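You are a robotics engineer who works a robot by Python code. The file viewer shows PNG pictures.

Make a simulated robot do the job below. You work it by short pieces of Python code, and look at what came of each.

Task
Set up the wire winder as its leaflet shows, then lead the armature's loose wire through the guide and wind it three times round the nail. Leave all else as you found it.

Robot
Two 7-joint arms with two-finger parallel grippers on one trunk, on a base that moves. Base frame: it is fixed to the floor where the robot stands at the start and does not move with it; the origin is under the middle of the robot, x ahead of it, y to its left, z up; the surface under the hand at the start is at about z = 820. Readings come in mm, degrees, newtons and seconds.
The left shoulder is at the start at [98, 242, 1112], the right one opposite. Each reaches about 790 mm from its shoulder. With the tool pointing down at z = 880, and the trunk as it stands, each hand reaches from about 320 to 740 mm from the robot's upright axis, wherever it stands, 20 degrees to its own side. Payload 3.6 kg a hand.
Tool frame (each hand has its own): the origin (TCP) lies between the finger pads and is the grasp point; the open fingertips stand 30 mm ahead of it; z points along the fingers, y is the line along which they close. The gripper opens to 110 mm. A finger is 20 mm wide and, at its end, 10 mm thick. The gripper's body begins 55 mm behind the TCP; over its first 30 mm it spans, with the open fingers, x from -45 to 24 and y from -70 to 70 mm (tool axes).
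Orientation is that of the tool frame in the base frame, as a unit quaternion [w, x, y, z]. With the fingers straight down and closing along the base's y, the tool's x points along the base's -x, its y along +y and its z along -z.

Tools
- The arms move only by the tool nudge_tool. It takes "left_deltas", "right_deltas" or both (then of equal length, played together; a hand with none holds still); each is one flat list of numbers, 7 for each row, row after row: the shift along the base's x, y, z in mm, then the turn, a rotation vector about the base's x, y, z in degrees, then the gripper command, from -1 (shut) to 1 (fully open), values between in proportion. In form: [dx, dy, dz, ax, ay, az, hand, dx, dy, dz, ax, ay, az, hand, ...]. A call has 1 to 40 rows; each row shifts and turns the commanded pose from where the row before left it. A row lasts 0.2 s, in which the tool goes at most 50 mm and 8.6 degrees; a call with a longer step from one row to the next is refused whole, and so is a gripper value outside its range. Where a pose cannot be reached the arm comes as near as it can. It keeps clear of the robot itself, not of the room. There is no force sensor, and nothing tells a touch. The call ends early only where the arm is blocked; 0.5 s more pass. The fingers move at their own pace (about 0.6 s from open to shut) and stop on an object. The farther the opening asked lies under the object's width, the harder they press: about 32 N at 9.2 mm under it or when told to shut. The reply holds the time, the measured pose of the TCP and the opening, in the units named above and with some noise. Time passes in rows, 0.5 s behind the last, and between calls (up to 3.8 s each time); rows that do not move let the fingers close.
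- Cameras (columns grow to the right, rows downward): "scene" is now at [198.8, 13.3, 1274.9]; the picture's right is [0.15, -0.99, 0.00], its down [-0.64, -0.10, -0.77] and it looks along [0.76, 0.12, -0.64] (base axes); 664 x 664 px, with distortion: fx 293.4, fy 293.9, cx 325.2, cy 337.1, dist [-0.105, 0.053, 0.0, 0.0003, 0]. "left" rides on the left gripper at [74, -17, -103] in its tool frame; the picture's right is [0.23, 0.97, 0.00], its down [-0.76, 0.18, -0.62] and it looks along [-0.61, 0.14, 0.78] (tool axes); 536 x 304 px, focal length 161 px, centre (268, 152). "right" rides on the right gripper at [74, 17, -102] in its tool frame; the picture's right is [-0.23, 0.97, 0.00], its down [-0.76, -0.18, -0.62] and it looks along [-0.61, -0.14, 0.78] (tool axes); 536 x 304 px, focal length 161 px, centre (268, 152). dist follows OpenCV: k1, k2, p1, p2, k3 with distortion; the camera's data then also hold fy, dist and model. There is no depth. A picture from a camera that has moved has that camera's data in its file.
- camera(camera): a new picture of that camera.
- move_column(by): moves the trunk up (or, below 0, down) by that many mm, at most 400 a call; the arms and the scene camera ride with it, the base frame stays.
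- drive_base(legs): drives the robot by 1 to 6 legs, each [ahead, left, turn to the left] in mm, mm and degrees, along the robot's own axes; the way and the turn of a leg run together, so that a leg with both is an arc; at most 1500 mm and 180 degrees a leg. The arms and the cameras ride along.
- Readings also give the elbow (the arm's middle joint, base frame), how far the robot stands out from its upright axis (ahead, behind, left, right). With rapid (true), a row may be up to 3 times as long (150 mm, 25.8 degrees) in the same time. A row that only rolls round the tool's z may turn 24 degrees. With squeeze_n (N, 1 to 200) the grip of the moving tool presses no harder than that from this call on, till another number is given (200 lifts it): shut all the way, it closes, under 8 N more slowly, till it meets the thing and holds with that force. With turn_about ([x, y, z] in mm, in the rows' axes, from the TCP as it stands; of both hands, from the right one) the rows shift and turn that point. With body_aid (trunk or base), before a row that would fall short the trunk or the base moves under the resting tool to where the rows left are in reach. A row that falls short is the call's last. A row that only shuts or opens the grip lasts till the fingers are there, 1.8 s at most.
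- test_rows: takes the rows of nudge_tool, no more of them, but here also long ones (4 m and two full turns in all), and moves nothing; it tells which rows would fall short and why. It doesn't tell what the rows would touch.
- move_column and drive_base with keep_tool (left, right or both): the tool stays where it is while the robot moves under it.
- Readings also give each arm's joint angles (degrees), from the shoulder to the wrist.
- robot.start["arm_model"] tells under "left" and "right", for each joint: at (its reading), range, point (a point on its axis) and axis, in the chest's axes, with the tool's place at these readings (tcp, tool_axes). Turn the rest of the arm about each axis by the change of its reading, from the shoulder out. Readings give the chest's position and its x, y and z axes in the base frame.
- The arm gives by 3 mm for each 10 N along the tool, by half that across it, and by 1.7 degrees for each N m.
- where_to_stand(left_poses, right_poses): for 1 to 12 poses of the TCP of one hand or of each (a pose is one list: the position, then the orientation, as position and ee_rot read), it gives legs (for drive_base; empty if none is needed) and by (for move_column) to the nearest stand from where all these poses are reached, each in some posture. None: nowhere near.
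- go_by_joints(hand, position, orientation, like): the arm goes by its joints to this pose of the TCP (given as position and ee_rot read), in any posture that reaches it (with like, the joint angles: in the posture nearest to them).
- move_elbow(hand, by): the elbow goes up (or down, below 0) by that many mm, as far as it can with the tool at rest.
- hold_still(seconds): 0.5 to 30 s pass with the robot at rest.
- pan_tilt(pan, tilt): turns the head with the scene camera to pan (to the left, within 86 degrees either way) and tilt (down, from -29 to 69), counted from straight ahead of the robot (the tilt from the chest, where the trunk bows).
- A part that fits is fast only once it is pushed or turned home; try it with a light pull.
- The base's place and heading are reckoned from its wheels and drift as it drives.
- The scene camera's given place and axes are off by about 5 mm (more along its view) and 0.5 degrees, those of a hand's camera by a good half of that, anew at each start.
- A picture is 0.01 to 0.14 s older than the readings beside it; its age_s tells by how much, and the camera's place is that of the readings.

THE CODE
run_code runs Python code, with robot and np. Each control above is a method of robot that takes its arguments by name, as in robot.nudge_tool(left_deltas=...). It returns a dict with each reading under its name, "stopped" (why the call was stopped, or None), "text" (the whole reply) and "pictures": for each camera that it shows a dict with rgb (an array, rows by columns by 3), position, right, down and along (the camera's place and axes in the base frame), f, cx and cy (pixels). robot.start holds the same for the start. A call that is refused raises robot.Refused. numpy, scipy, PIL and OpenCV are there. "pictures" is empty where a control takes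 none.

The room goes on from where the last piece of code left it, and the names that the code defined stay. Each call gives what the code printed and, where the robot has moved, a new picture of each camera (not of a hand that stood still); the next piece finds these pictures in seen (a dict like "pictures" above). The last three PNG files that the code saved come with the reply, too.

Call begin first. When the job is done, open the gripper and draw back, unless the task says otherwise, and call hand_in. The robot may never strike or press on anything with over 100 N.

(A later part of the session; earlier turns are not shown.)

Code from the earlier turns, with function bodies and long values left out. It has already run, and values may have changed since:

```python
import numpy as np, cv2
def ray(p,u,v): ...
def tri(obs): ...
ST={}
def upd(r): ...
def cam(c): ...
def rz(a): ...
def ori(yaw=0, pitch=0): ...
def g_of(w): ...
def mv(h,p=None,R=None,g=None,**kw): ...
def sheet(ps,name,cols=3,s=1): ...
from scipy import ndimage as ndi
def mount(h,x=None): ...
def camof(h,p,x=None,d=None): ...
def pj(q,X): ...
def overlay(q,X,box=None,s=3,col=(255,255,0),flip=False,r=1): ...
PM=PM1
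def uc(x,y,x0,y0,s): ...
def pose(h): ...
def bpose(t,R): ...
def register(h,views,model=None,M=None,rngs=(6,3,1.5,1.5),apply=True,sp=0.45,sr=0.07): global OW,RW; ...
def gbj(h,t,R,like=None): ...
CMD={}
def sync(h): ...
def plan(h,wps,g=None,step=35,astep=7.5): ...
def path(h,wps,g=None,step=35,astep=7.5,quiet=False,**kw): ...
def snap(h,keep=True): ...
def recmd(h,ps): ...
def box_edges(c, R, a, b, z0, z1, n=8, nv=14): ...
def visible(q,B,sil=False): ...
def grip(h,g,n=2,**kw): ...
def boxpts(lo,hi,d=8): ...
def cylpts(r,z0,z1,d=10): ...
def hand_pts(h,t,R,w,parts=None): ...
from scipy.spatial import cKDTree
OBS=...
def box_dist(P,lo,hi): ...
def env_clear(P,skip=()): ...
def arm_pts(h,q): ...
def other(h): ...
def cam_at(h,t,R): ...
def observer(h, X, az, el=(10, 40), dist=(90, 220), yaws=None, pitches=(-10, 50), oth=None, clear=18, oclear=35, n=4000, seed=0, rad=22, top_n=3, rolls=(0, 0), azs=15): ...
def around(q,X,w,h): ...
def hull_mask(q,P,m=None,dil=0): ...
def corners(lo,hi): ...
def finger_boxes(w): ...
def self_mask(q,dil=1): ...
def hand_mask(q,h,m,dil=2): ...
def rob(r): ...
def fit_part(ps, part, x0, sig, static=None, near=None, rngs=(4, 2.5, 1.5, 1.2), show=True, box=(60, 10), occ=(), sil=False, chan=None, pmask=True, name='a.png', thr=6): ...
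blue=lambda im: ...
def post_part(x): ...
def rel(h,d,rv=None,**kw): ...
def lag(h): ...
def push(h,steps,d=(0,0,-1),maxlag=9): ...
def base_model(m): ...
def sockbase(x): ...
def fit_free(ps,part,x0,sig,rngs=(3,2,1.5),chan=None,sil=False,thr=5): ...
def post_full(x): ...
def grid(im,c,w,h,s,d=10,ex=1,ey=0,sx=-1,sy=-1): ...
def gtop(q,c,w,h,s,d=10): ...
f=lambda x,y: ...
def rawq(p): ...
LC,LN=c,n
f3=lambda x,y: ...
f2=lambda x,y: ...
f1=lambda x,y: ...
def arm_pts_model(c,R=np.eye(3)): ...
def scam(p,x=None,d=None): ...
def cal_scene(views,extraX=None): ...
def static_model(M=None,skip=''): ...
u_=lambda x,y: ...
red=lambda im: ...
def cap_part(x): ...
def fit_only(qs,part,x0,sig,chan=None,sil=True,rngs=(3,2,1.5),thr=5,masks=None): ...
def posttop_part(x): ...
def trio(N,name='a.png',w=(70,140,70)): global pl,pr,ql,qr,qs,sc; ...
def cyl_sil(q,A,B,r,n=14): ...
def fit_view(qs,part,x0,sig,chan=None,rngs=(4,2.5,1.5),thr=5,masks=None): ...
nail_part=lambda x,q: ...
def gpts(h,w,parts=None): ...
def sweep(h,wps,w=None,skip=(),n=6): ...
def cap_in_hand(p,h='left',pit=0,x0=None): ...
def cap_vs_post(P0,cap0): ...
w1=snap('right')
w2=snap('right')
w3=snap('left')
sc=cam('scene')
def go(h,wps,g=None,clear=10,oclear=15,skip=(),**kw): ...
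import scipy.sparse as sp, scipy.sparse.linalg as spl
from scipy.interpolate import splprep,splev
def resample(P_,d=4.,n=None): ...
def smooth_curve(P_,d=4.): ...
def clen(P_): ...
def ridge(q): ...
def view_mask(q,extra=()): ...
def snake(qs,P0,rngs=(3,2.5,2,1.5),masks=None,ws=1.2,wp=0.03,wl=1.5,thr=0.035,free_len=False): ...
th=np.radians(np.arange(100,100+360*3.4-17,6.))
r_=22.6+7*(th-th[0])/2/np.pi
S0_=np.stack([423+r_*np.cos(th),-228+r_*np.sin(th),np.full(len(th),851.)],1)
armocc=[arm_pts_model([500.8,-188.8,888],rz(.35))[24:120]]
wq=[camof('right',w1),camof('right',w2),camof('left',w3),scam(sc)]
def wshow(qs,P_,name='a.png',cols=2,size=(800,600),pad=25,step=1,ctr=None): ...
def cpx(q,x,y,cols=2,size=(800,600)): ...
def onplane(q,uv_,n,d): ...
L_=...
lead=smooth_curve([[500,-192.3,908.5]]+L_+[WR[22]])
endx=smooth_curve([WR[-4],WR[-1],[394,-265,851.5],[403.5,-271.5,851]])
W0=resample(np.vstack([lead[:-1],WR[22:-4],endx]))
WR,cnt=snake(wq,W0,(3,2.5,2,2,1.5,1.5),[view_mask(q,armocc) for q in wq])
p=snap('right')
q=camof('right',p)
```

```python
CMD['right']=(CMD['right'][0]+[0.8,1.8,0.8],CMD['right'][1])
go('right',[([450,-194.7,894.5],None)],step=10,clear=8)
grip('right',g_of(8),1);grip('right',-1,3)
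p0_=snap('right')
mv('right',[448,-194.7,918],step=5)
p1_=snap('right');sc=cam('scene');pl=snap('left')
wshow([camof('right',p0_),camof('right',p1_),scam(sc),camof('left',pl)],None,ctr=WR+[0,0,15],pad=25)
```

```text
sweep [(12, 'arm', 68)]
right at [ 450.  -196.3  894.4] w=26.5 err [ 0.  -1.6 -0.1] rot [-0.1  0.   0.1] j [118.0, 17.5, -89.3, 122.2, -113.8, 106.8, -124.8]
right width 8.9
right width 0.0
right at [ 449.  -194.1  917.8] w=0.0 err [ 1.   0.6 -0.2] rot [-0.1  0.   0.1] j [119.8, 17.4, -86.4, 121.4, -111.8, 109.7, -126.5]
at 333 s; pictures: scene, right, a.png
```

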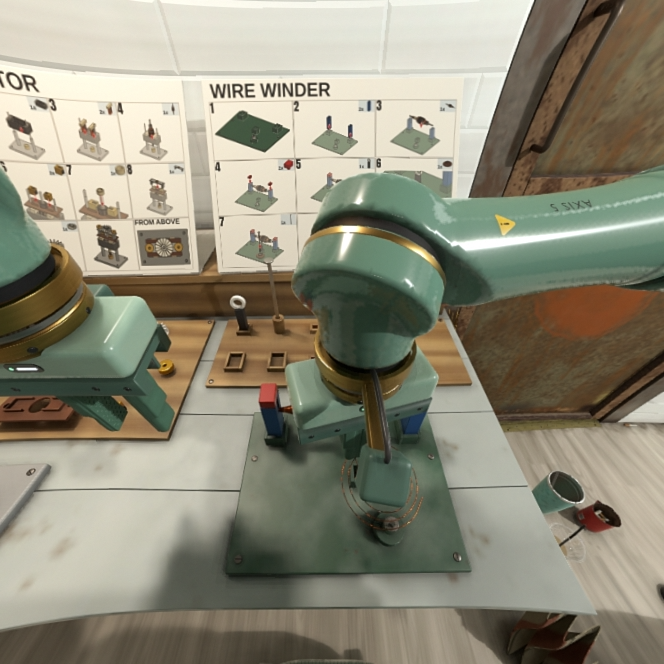

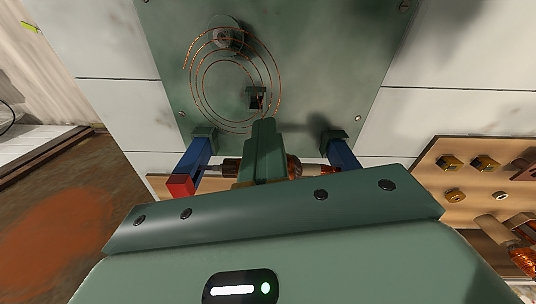

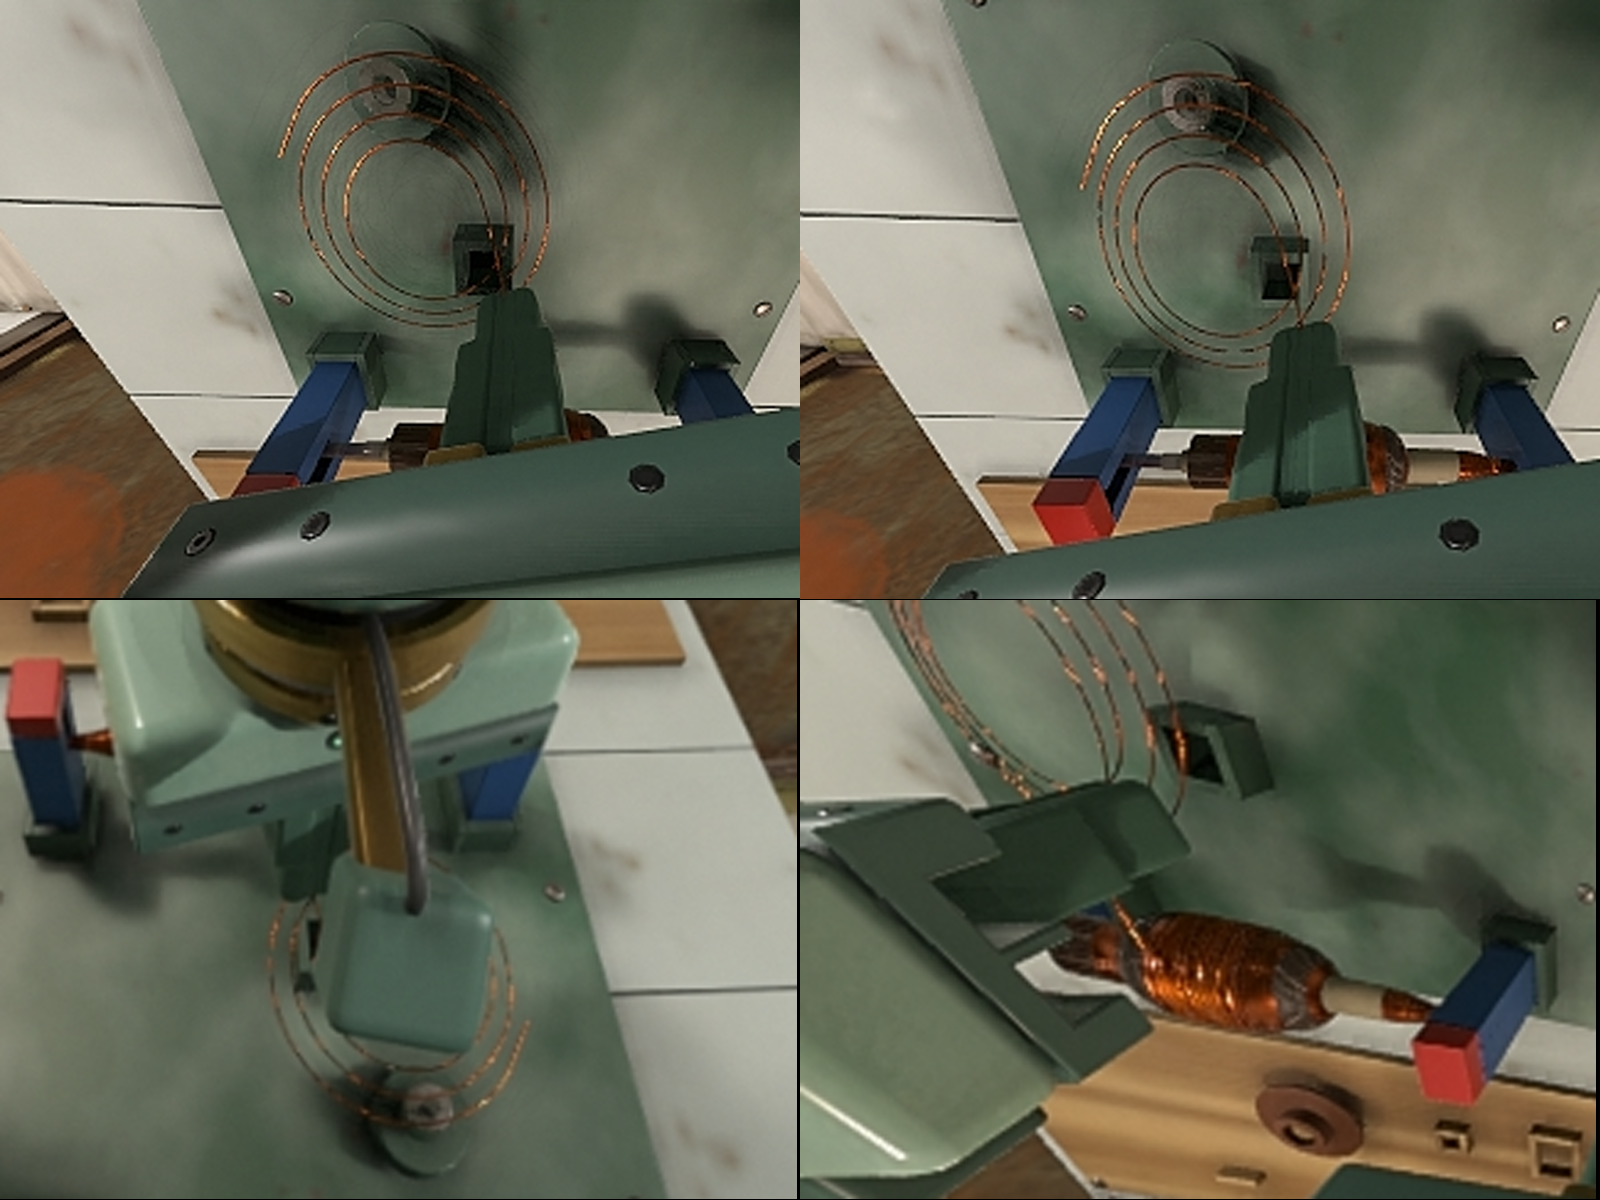

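```python
wq=[camof('right',p1_),scam(sc),camof('left',pl)]
def hand_boxes(h):
    t,R=pose(h);c,cR=mount(h)
    B=finger_boxes(ST[h+'_grip_width'])+[corners([-25,-57,-76],[25,57,-55]),corners([-31,-63,-118],[31,63,-76]),c+corners([-19,-19,-36],[19,19,4])@cR.T,cylpts(45,-250,-118,25)]
    return [t+b_@R.T for b_ in B]
def masks_now(qs,extra=()):
    return [view_mask(q,list(extra)+[b_ for h in('left','right') if q.get('h')!=h for b_ in hand_boxes(h)]) for q in qs]
best=None
for dz in (5,10,15,20):
    W0=WR.copy();s_=np.arange(len(W0))*4.
    W0[:,2]+=np.interp(s_,[0,60,120,850],[0,23,dz+4,dz]);W0[:,0]-=np.interp(s_,[0,60,850],[0,2,0])
    W1,cnt=snake(wq,W0,(3,2.5,2,2,1.5,1.5),masks_now(wq,armocc));print(dz,cnt.mean(),W1[30:,2].min())
    if best is None or cnt.mean()>best[0]: best=(cnt.mean(),W1)
W1=best[1];print(W1[::8]);wshow(wq,W1)
```

```text
5 1.0467289719626167 845.5394979819288
10 1.1261682242990654 848.2626559045791
15 1.1308411214953271 851.4290038381531
20 1.0654205607476634 853.1199971468012
[[ 501.52 -188.1   908.42]
 [ 470.47 -191.12  903.7 ]
 [ 441.11 -196.39  893.23]
 [ 416.22 -205.22  876.21]
 [ 400.45 -225.31  861.11]
 [ 412.37 -249.52  868.57]
 [ 439.51 -241.79  879.7 ]
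 [ 445.3  -212.74  881.63]
 [ 420.28 -198.19  877.03]
 [ 398.39 -211.8   860.47]
 [ 392.   -242.76  857.65]
 [ 411.45 -264.83  857.3 ]
 [ 441.76 -262.39  863.54]
 [ 451.06 -237.22  877.17]
 [ 443.61 -205.67  881.52]
 [ 423.34 -190.41  869.33]
 [ 394.8  -202.87  863.29]
 [ 384.51 -232.57  862.99]
 [ 394.61 -260.86  858.8 ]
 [ 424.   -268.06  857.9 ]
 [ 451.39 -254.82  867.59]
 [ 461.94 -227.43  873.96]
 [ 449.68 -198.23  876.39]
 [ 423.8  -183.59  877.96]
 [ 394.5  -192.14  871.95]
 [ 378.69 -217.31  862.83]
 [ 382.56 -247.32  855.39]]
at 333 s; pictures: a.png
```

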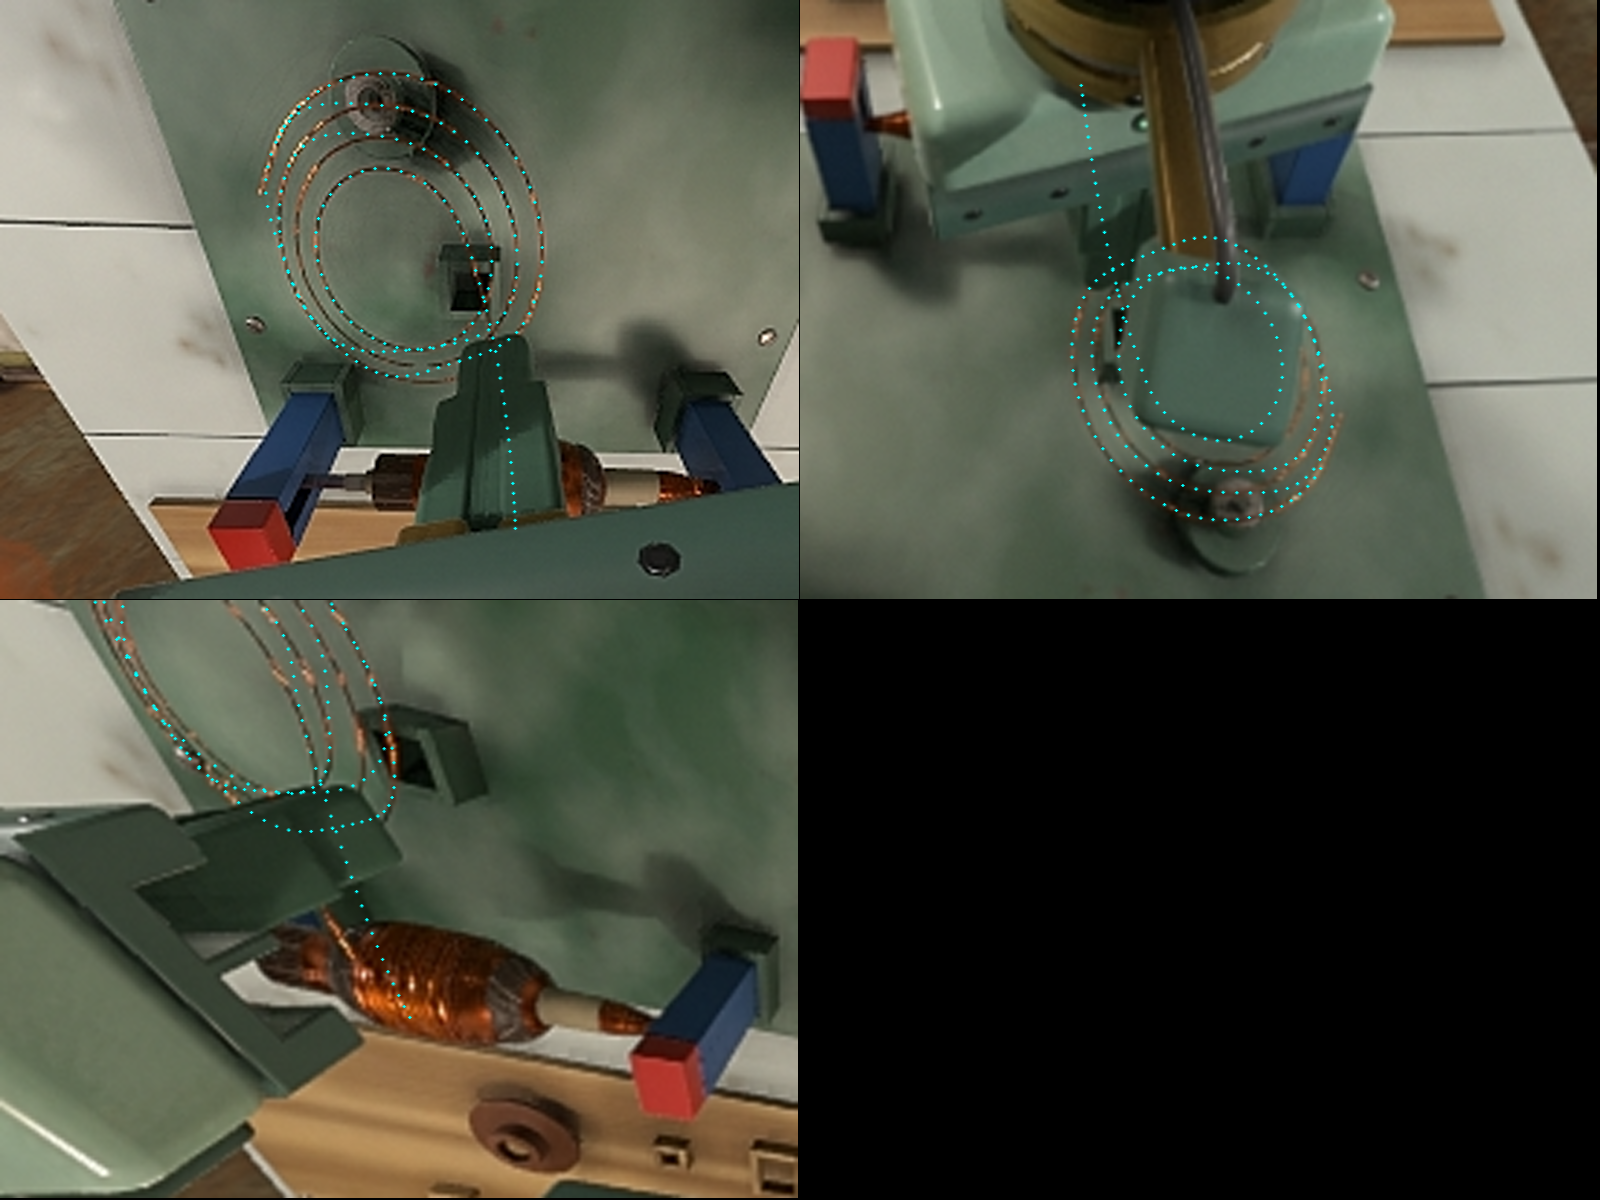

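```python
mv('left',[450,60,1000],ori(0,5))
wps=[([451,-194.7,918],ori(15,-12)),([455,-176,918],ori(-25,-12)),([463,-159,918],ori(-67,-12))]
go('right',wps,step=8,astep=6,clear=5)
upd(robot.hold_still(seconds=1))
p1_=snap('right');sc=cam('scene');pl=snap('left')
wshow([camof('right',p1_),scam(sc),camof('left',pl)],None,ctr=corners([370,-260,830],[510,-80,900]),pad=5)
```

```text
left at [449.2  62.4 998.4] w=35.7 err [-0.8  2.4 -1.6] rot [-0.4 -0.1  0. ] j [151.4, 61.5, -102.1, 135.5, -98.8, 113.2, -144.0]
sweep [(16, 'arm', 127), (10, 'arm', 102), (0, 'arm', 73)]
Traceback (most recent call last):
  File "code100", line 4, in <module>
    go('right',wps,step=8,astep=6,clear=5)
    ~~^^^^^^^^^^^^^^^^^^^^^^^^^^^^^^^^^^^^
  File "code94", line 5, in go
    if min(x[0] for x in o)<clear or min(x[2] for x in o)<oclear: raise RuntimeError('too close '+str(o))
                                                                  ^^^^^^^^^^^^^^^^^^^^^^^^^^^^^^^^^^^^^^^
RuntimeError: too close [(16, 'arm', 127), (10, 'arm', 102), (0, 'arm', 73)]
at 334 s; pictures: scene, left
```

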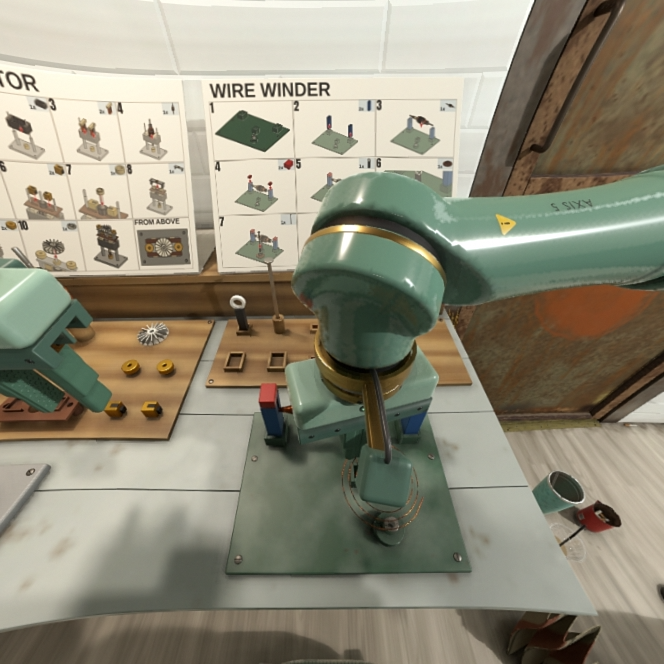

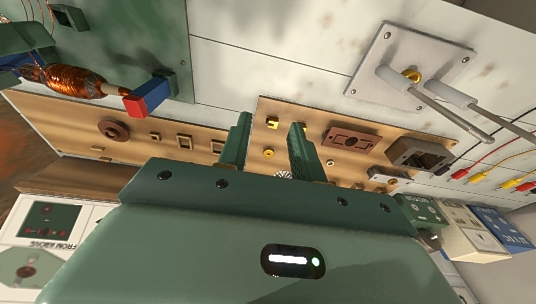

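```python
del OBS['arm'],OBS['shaft']
def rev_dist(P_,c,axis,prof):
    d=P_-np.array(c,float);axis=np.array(axis,float);a=d@axis;r=np.linalg.norm(d-np.outer(a,axis),axis=1);pf=np.array(prof,float)
    S_=resample(np.vstack([[pf[0,0],0],pf,[pf[-1,0],0]]),1.5);dist=cKDTree(S_).query(np.stack([a,r],1))[0]
    return np.where((a>pf[0,0])&(a<pf[-1,0])&(r<np.interp(a,pf[:,0],pf[:,1])),-dist,dist)
FOBS={'arm':lambda P_:rev_dist(P_,[500.8,-188.8,888],[0,1,0],[(-90,3.5),(-55,3.5),(-54,11.5),(-30,11.5),(-28,15),(-18,19.5),(0,20.5),(22,19),(32,12),(34,7),(55,7),(78,3),(90,3)])}
def env_clear(P_,skip=()):
    c={k:box_dist(P_,*v).min() for k,v in OBS.items() if k not in skip}
    c.update({k:f(P_).min() for k,f in FOBS.items() if k not in skip})
    Pz=P_[P_[:,2]>925]
    if len(Pz): c['leaf']=((Pz-LC)@LN).min()
    k=min(c,key=c.get);return c[k],k
wps=[([451,-194.7,918],ori(15,-12)),([454,-176,918],ori(-25,-12)),([460,-160,918],ori(-67,-12))]
go('right',wps,step=8,astep=6,clear=5)
upd(robot.hold_still(seconds=1))
p1_=snap('right');sc=cam('scene');pl=snap('left')
wshow([camof('right',p1_),scam(sc),camof('left',pl)],None,ctr=corners([370,-260,830],[510,-80,900]),pad=5)
```

```text
sweep [(21, 'arm', 127), (19, 'arm', 102), (13, 'arm', 74)]
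right at [ 460.7 -160.4  918.2] w=0.0 err [ 0.7 -0.4  0.2] rot [-0.2  0.3 -0.2] j [107.9, 16.6, -76.6, 116.9, -116.6, 110.1, -47.5]
at 346 s; pictures: scene, right, a.png
```

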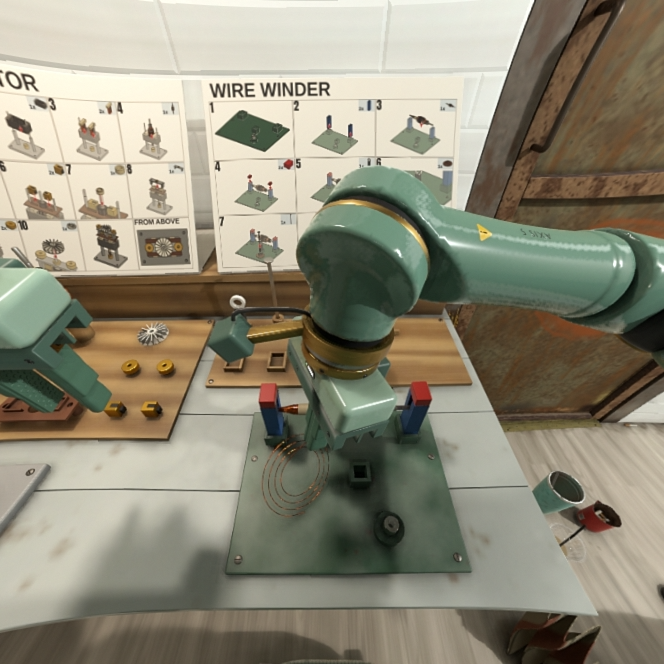

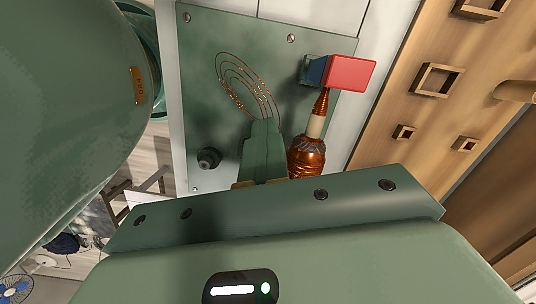

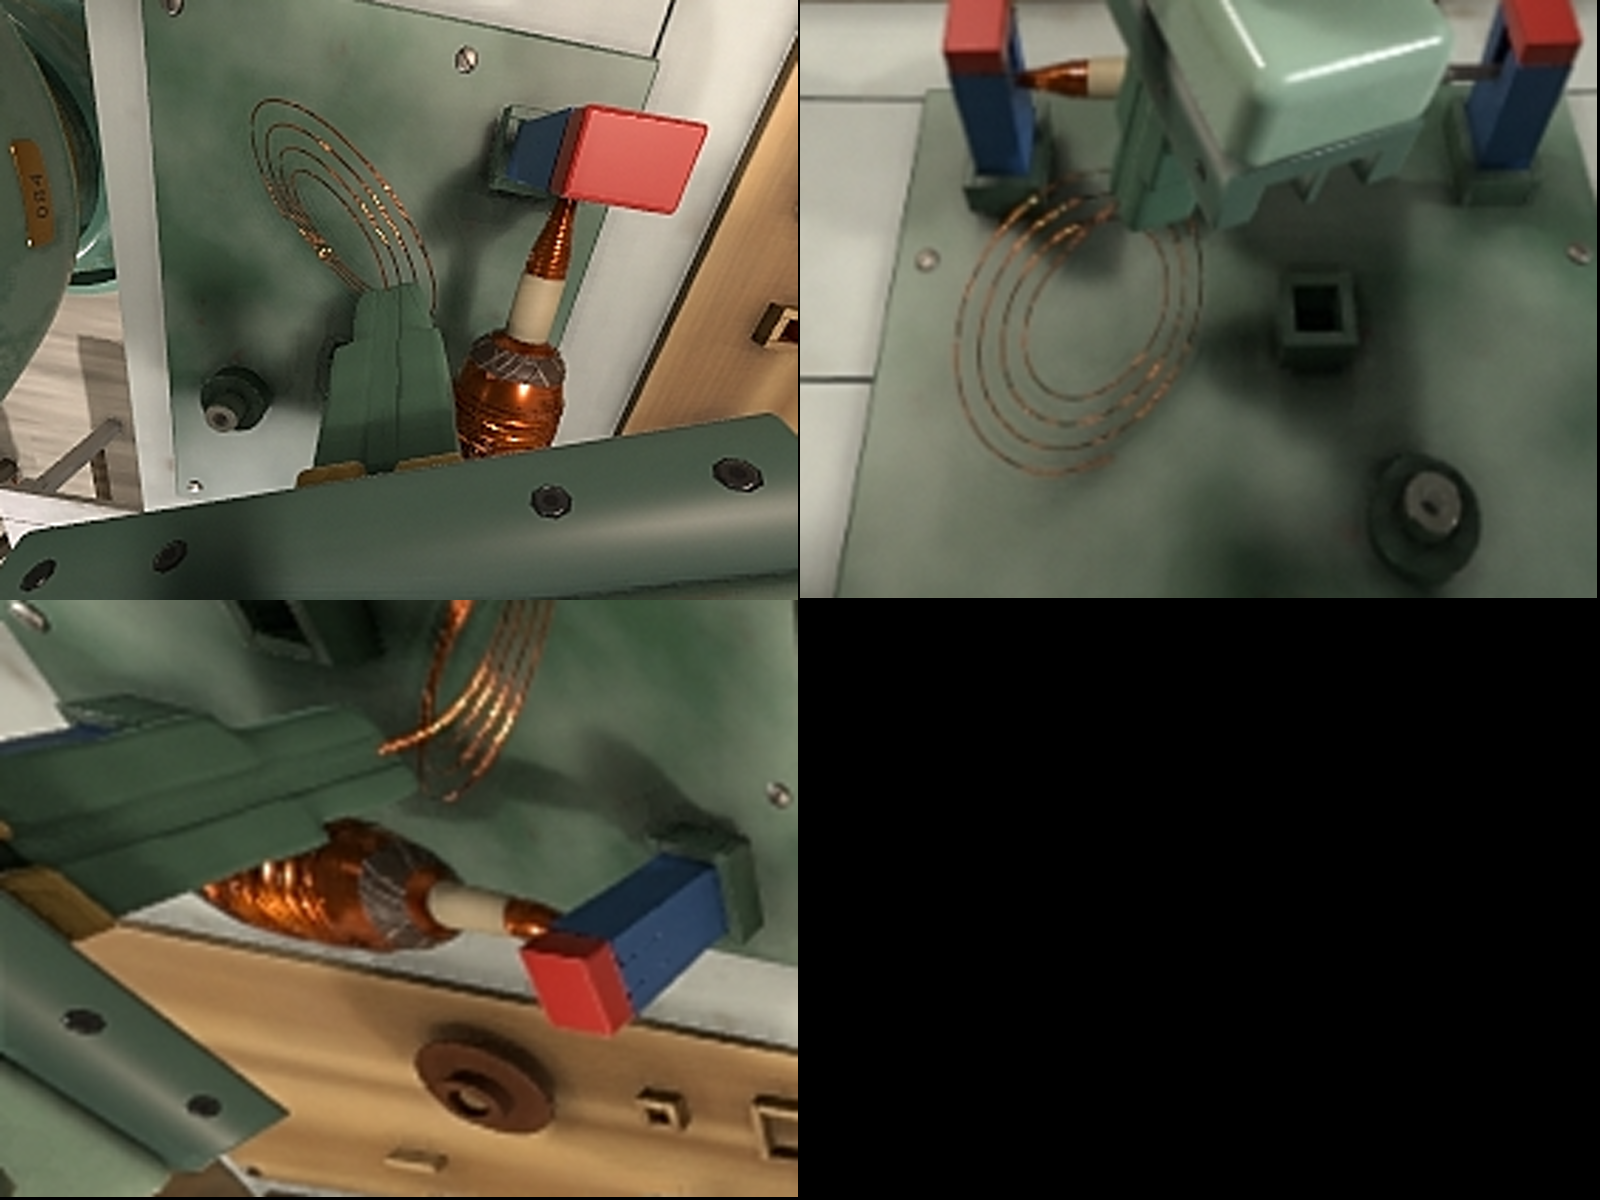

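```python
grip('right',g_of(4),3);grip('right',g_of(18),3)
upd(robot.hold_still(seconds=1))
p2_=snap('right')
rel('right',[2,-5,50],step=10)
go('right',[([450,-200,985],ori(-40,0))])
upd(robot.hold_still(seconds=1))
p3_=snap('right');sc=cam('scene');pl=snap('left')
wshow([camof('right',p2_),camof('right',p3_),scam(sc),camof('left',pl)],None,ctr=corners([370,-260,830],[510,-80,900]),pad=5)
```

```text
right width 4.0
right width 18.1
right at [ 461.  -165.6  967.7] w=18.1 err [-1.  -0.6 -0.3] rot [-0.3 -0.1  0.1] j [113.0, 16.6, -72.1, 114.5, -112.8, 115.2, -50.9]
sweep [(37, 'arm', 78)]
right at [ 450.7 -201.5  982.1] w=18.1 err [ 0.7 -1.5 -2.9] rot [-0.  -0.3 -0.1] j [124.4, 18.0, -78.5, 117.5, -109.1, 119.7, -78.7]
at 358 s; pictures: scene, right, a.png
```

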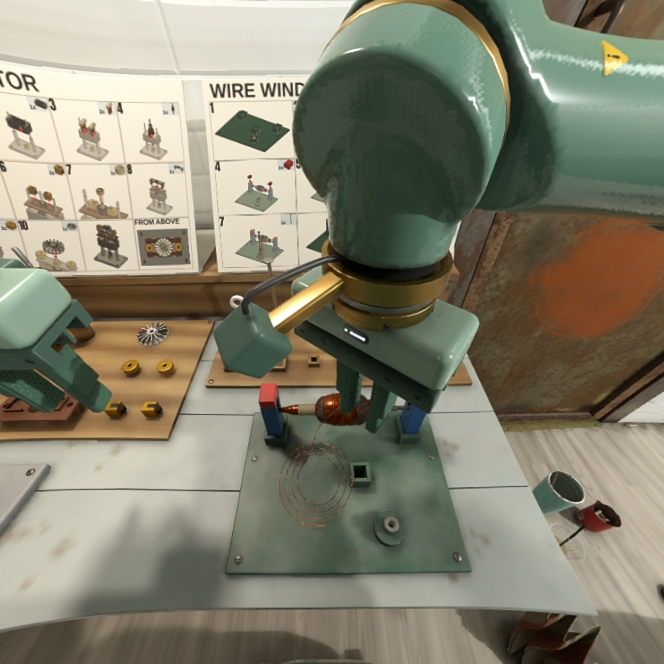

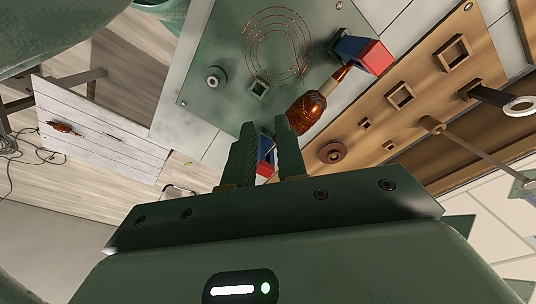

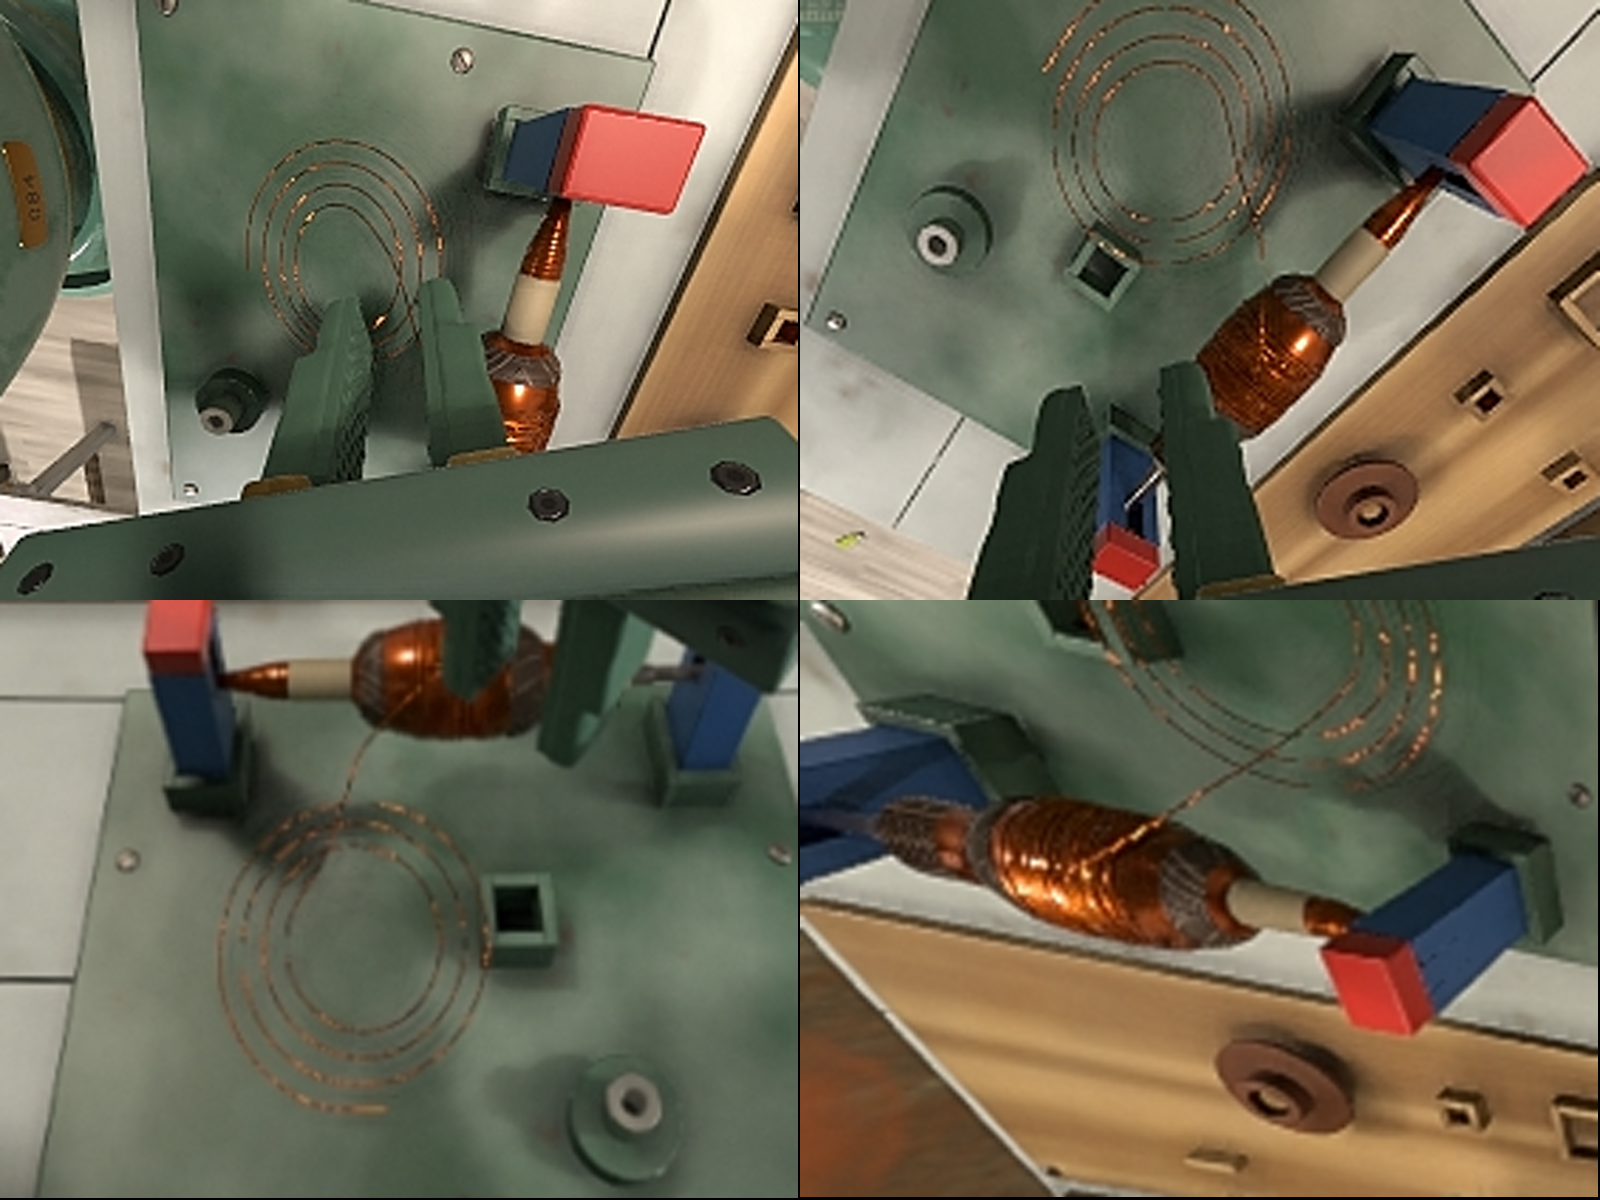

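```python
wq=[camof('right',p3_),scam(sc),camof('left',pl),camof('right',p2_)]
print('end',tri([(wq[0],*cpx(wq[0] if 'crop' in wq[0] else (wshow(wq,None,ctr=corners([370,-260,830],[510,-80,900]),pad=5) or wq[0]),1045,70)),(wq[1],*cpx(wq[1],387,1108)),(wq[3],*cpx(wq[3],248,267))]))
def spiral(c,a_end,tilt=(0,0)):
    th=np.radians(np.arange(0,1224.1,6.));r_=22.6+7*th/2/np.pi;a=th-th[-1]+np.radians(a_end)
    X=np.stack([r_*np.cos(a),r_*np.sin(a),0*a],1);X[:,2]=X[:,0]*tilt[0]+X[:,1]*tilt[1];return X+c
def spiral_search(qs,x0,sig,masks,n=4000,seed=0):
    rng=np.random.default_rng(seed);Rs=[cv2.GaussianBlur(np.clip(ridge(q),0,.15),(0,0),1.0)*(m==0) for q,m in zip(qs,masks)]
    def sc_(x):
        X=spiral(x[:3],x[3],x[4:6]);return sum(ndi.map_coordinates(R_,pj(q,X).T[::-1],order=1).mean() for q,R_ in zip(qs,Rs))
    x=np.array(x0,float);sig=np.array(sig,float);pop=x+rng.normal(size=(n//4,6))*sig
    for it in range(8):
        s=np.array([sc_(p) for p in pop]);el=pop[np.argsort(-s)[:12]];pop=np.vstack([el,el[rng.integers(0,12,n//12)]+rng.normal(size=(n//12,6))*sig*0.35*0.7**it])
    print('spiral',el[0],s.max());return el[0]
ms=masks_now(wq[:3],armocc)+[view_mask(wq[3],armocc)]
xs_=spiral_search(wq,[425,-152,845,188,0,0],[5,4,6,5,.12,.12],ms)
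Sp=spiral(xs_[:3],xs_[3],xs_[4:6])
A_=tri([(wq[0],*cpx(wq[0],1260,255)),(wq[1],*cpx(wq[1],358,765))]);print(A_)
wshow(wq,Sp)
```

```text
end (array([ 389.02, -166.45,  827.25]), [array([0.4, 0.6]), array([-0.3,  0.4]), array([-0.3,  0. ])])
spiral [ 434.99 -157.16  835.46  184.56    0.2    -0.05] 0.1963126
(array([ 475.84, -159.07,  876.97]), [array([ 0.4, -2. ]), array([ 1.7, -1.1])])
at 358 s; pictures: a.png
```

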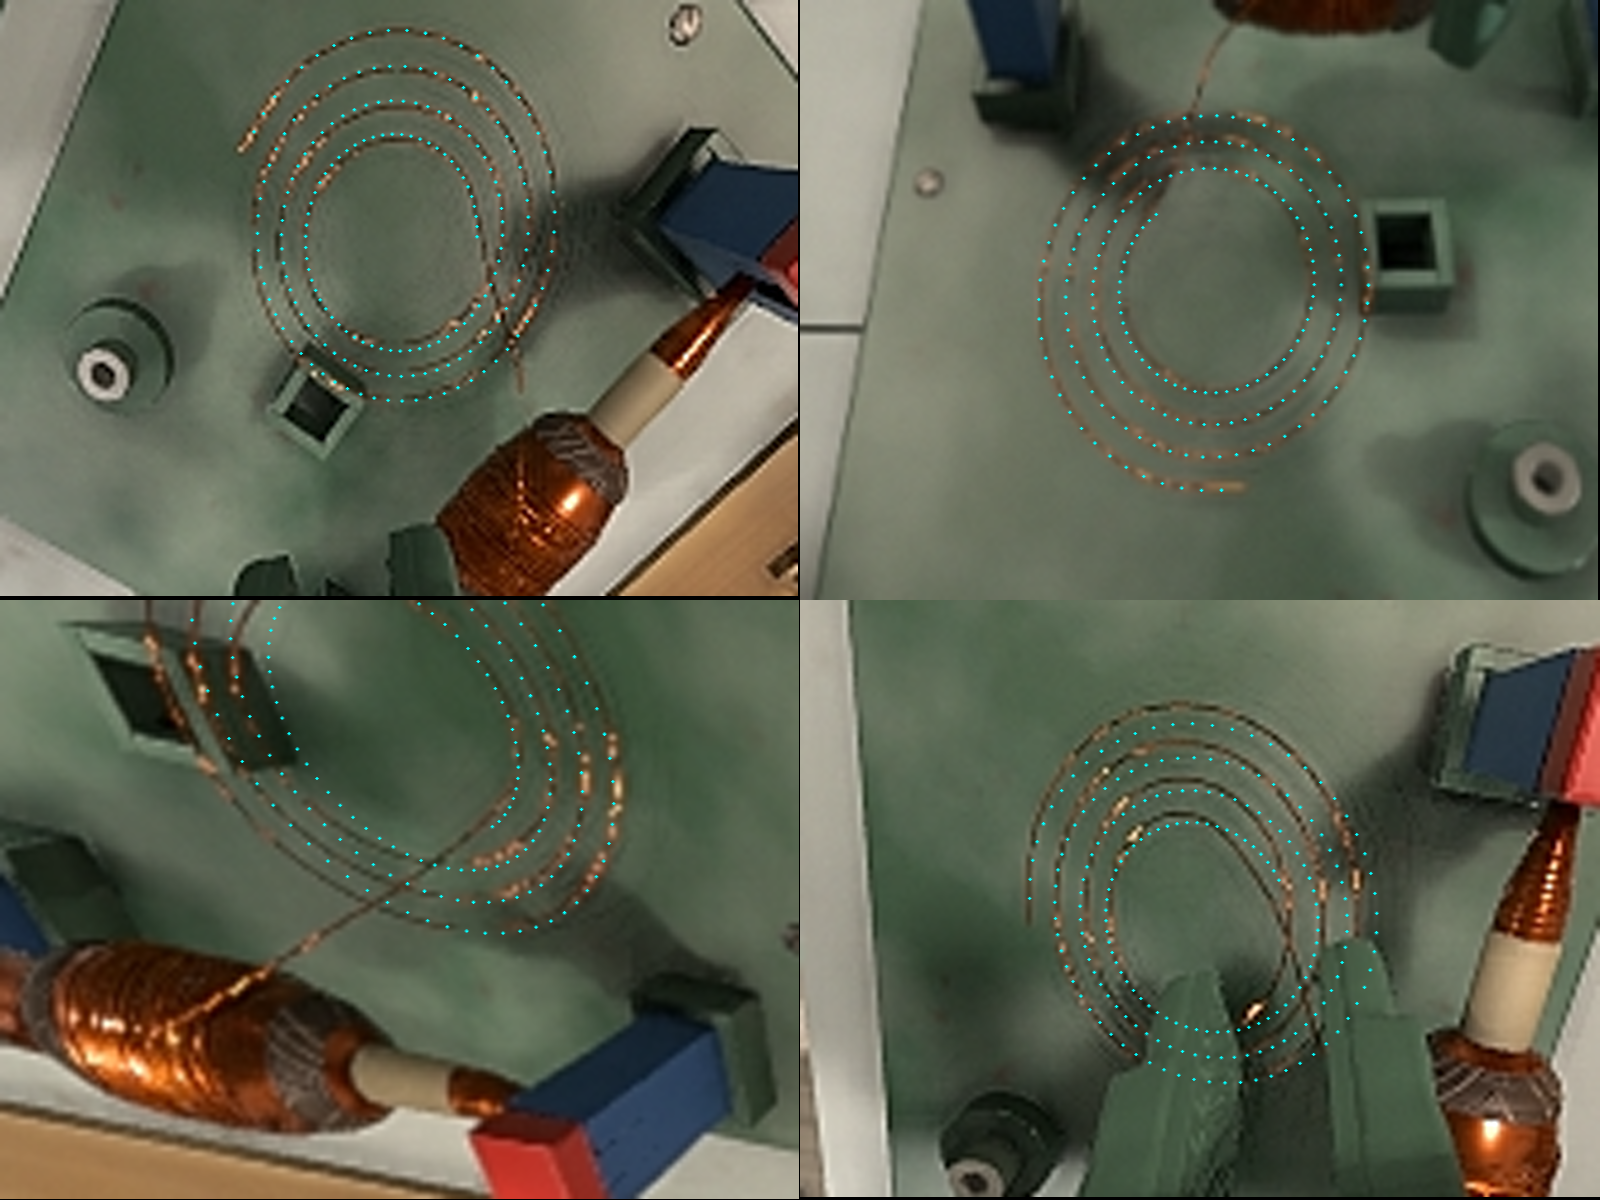

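```python
wq3=wq[:3];ms3=ms[:3]
A0=tri([(wq[0],*cpx(wq[0],530,533)),(wq[2],*cpx(wq[2],165,1033))]);print(A0)
lead=smooth_curve([A0[0],[482,-170,893],[470,-157,871],[457,-146,852],Sp[2]])
W0=resample(np.vstack([lead[:-1],Sp[2:]]))
W1,cnt=snake(wq3,W0,(5,4,3,2.5,2,2,1.5,1.5),ms3);print(clen(W1),cnt.mean());print(W1[:30:2]);wshow(wq3,W1)
```

```text
(array([ 493.65, -183.08,  903.1 ]), [array([-1.8, -1.3]), array([0.7, 2.4])])
826.3075247268412 2.3636363636363638
[[ 482.84 -178.67  909.47]
 [ 480.08 -172.13  905.62]
 [ 477.2  -166.4   900.9 ]
 [ 474.23 -161.56  895.36]
 [ 471.25 -157.78  889.1 ]
 [ 468.37 -155.08  882.23]
 [ 465.81 -153.09  874.94]
 [ 463.37 -151.35  867.52]
 [ 460.57 -149.4   860.36]
 [ 457.23 -146.61  853.78]
 [ 453.26 -143.01  847.87]
 [ 448.54 -139.1   842.68]
 [ 443.03 -135.66  838.18]
 [ 436.66 -133.93  834.28]
 [ 429.81 -134.64  830.95]]
at 358 s; pictures: a.png
```

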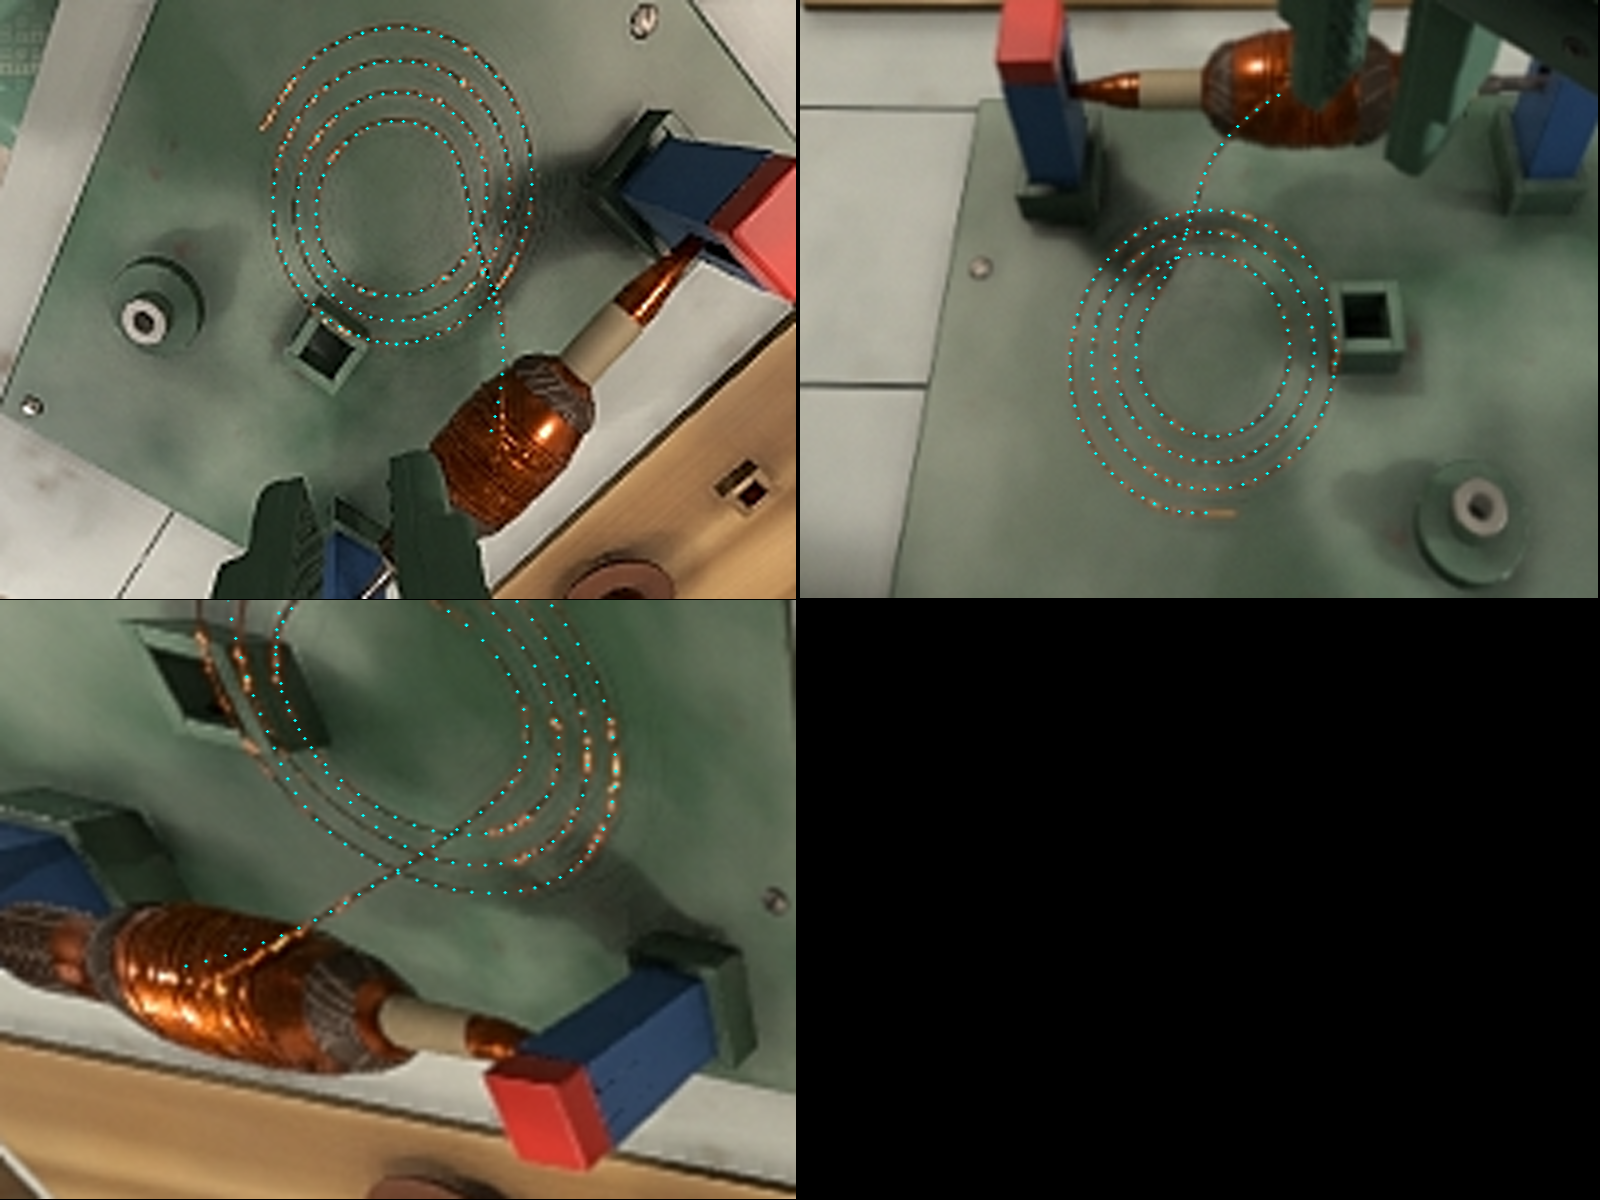

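```python
import inspect
print(OBS.keys())
print(PM)
print(pose('left'),pose('right'))
```

```text
dict_keys(['table', 'shelf', 'sockL', 'sockR', 'sockG', 'boss', 'tguide', 'tnail', 'tdisc', 'kit2', 'kit2b', 'kit2c', 'postL', 'postR', 'tnailh', 'tnailb', 'ledge'])
{'yaw': np.float64(0.39467813352116), 'pu': np.float64(441.3824210124861), 'pv': np.float64(-189.19247100183716), 'pz': np.float64(824.9126640663401), 'pa': np.float64(94.92086431701922), 'pb': np.float64(124.85431481235446), 'Lu': np.float64(500.655353087837), 'Lv': np.float64(-102.07518173390018), 'Ru': np.float64(501.86423650081116), 'Rv': np.float64(-275.91920905304835), 'sz': np.float64(846.2619157941142), 'sa': np.float64(13.426319965086638), 'sb': np.float64(9.41888092399447), 'Gu': np.float64(441.4799486162158), 'Gv': np.float64(-207.4383840004574), 'gz': np.float64(846.2324425657241), 'ga': np.float64(7.38489090276338), 'Nu': np.float64(384.81352403915486), 'Nv': np.float64(-234.67194059462466), 'nz': np.float64(851.9910865985237), 'nr': np.float64(7.078627448792155), 'ni': np.float64(3.400820606851017)}
(array([449.08,  62.35, 998.3 ]), array([[-1.  , -0.  ,  0.09],
       [-0.  ,  1.  , -0.  ],
       [-0.09, -0.  , -1.  ]])) (array([ 450.38, -201.43,  982.5 ]), array([[-0.76,  0.65,  0.  ],
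       [ 0.65,  0.76, -0.  ],
       [-0.  ,  0.  , -1.  ]]))
at 358 s; pictures: none, as the robot has not moved
```

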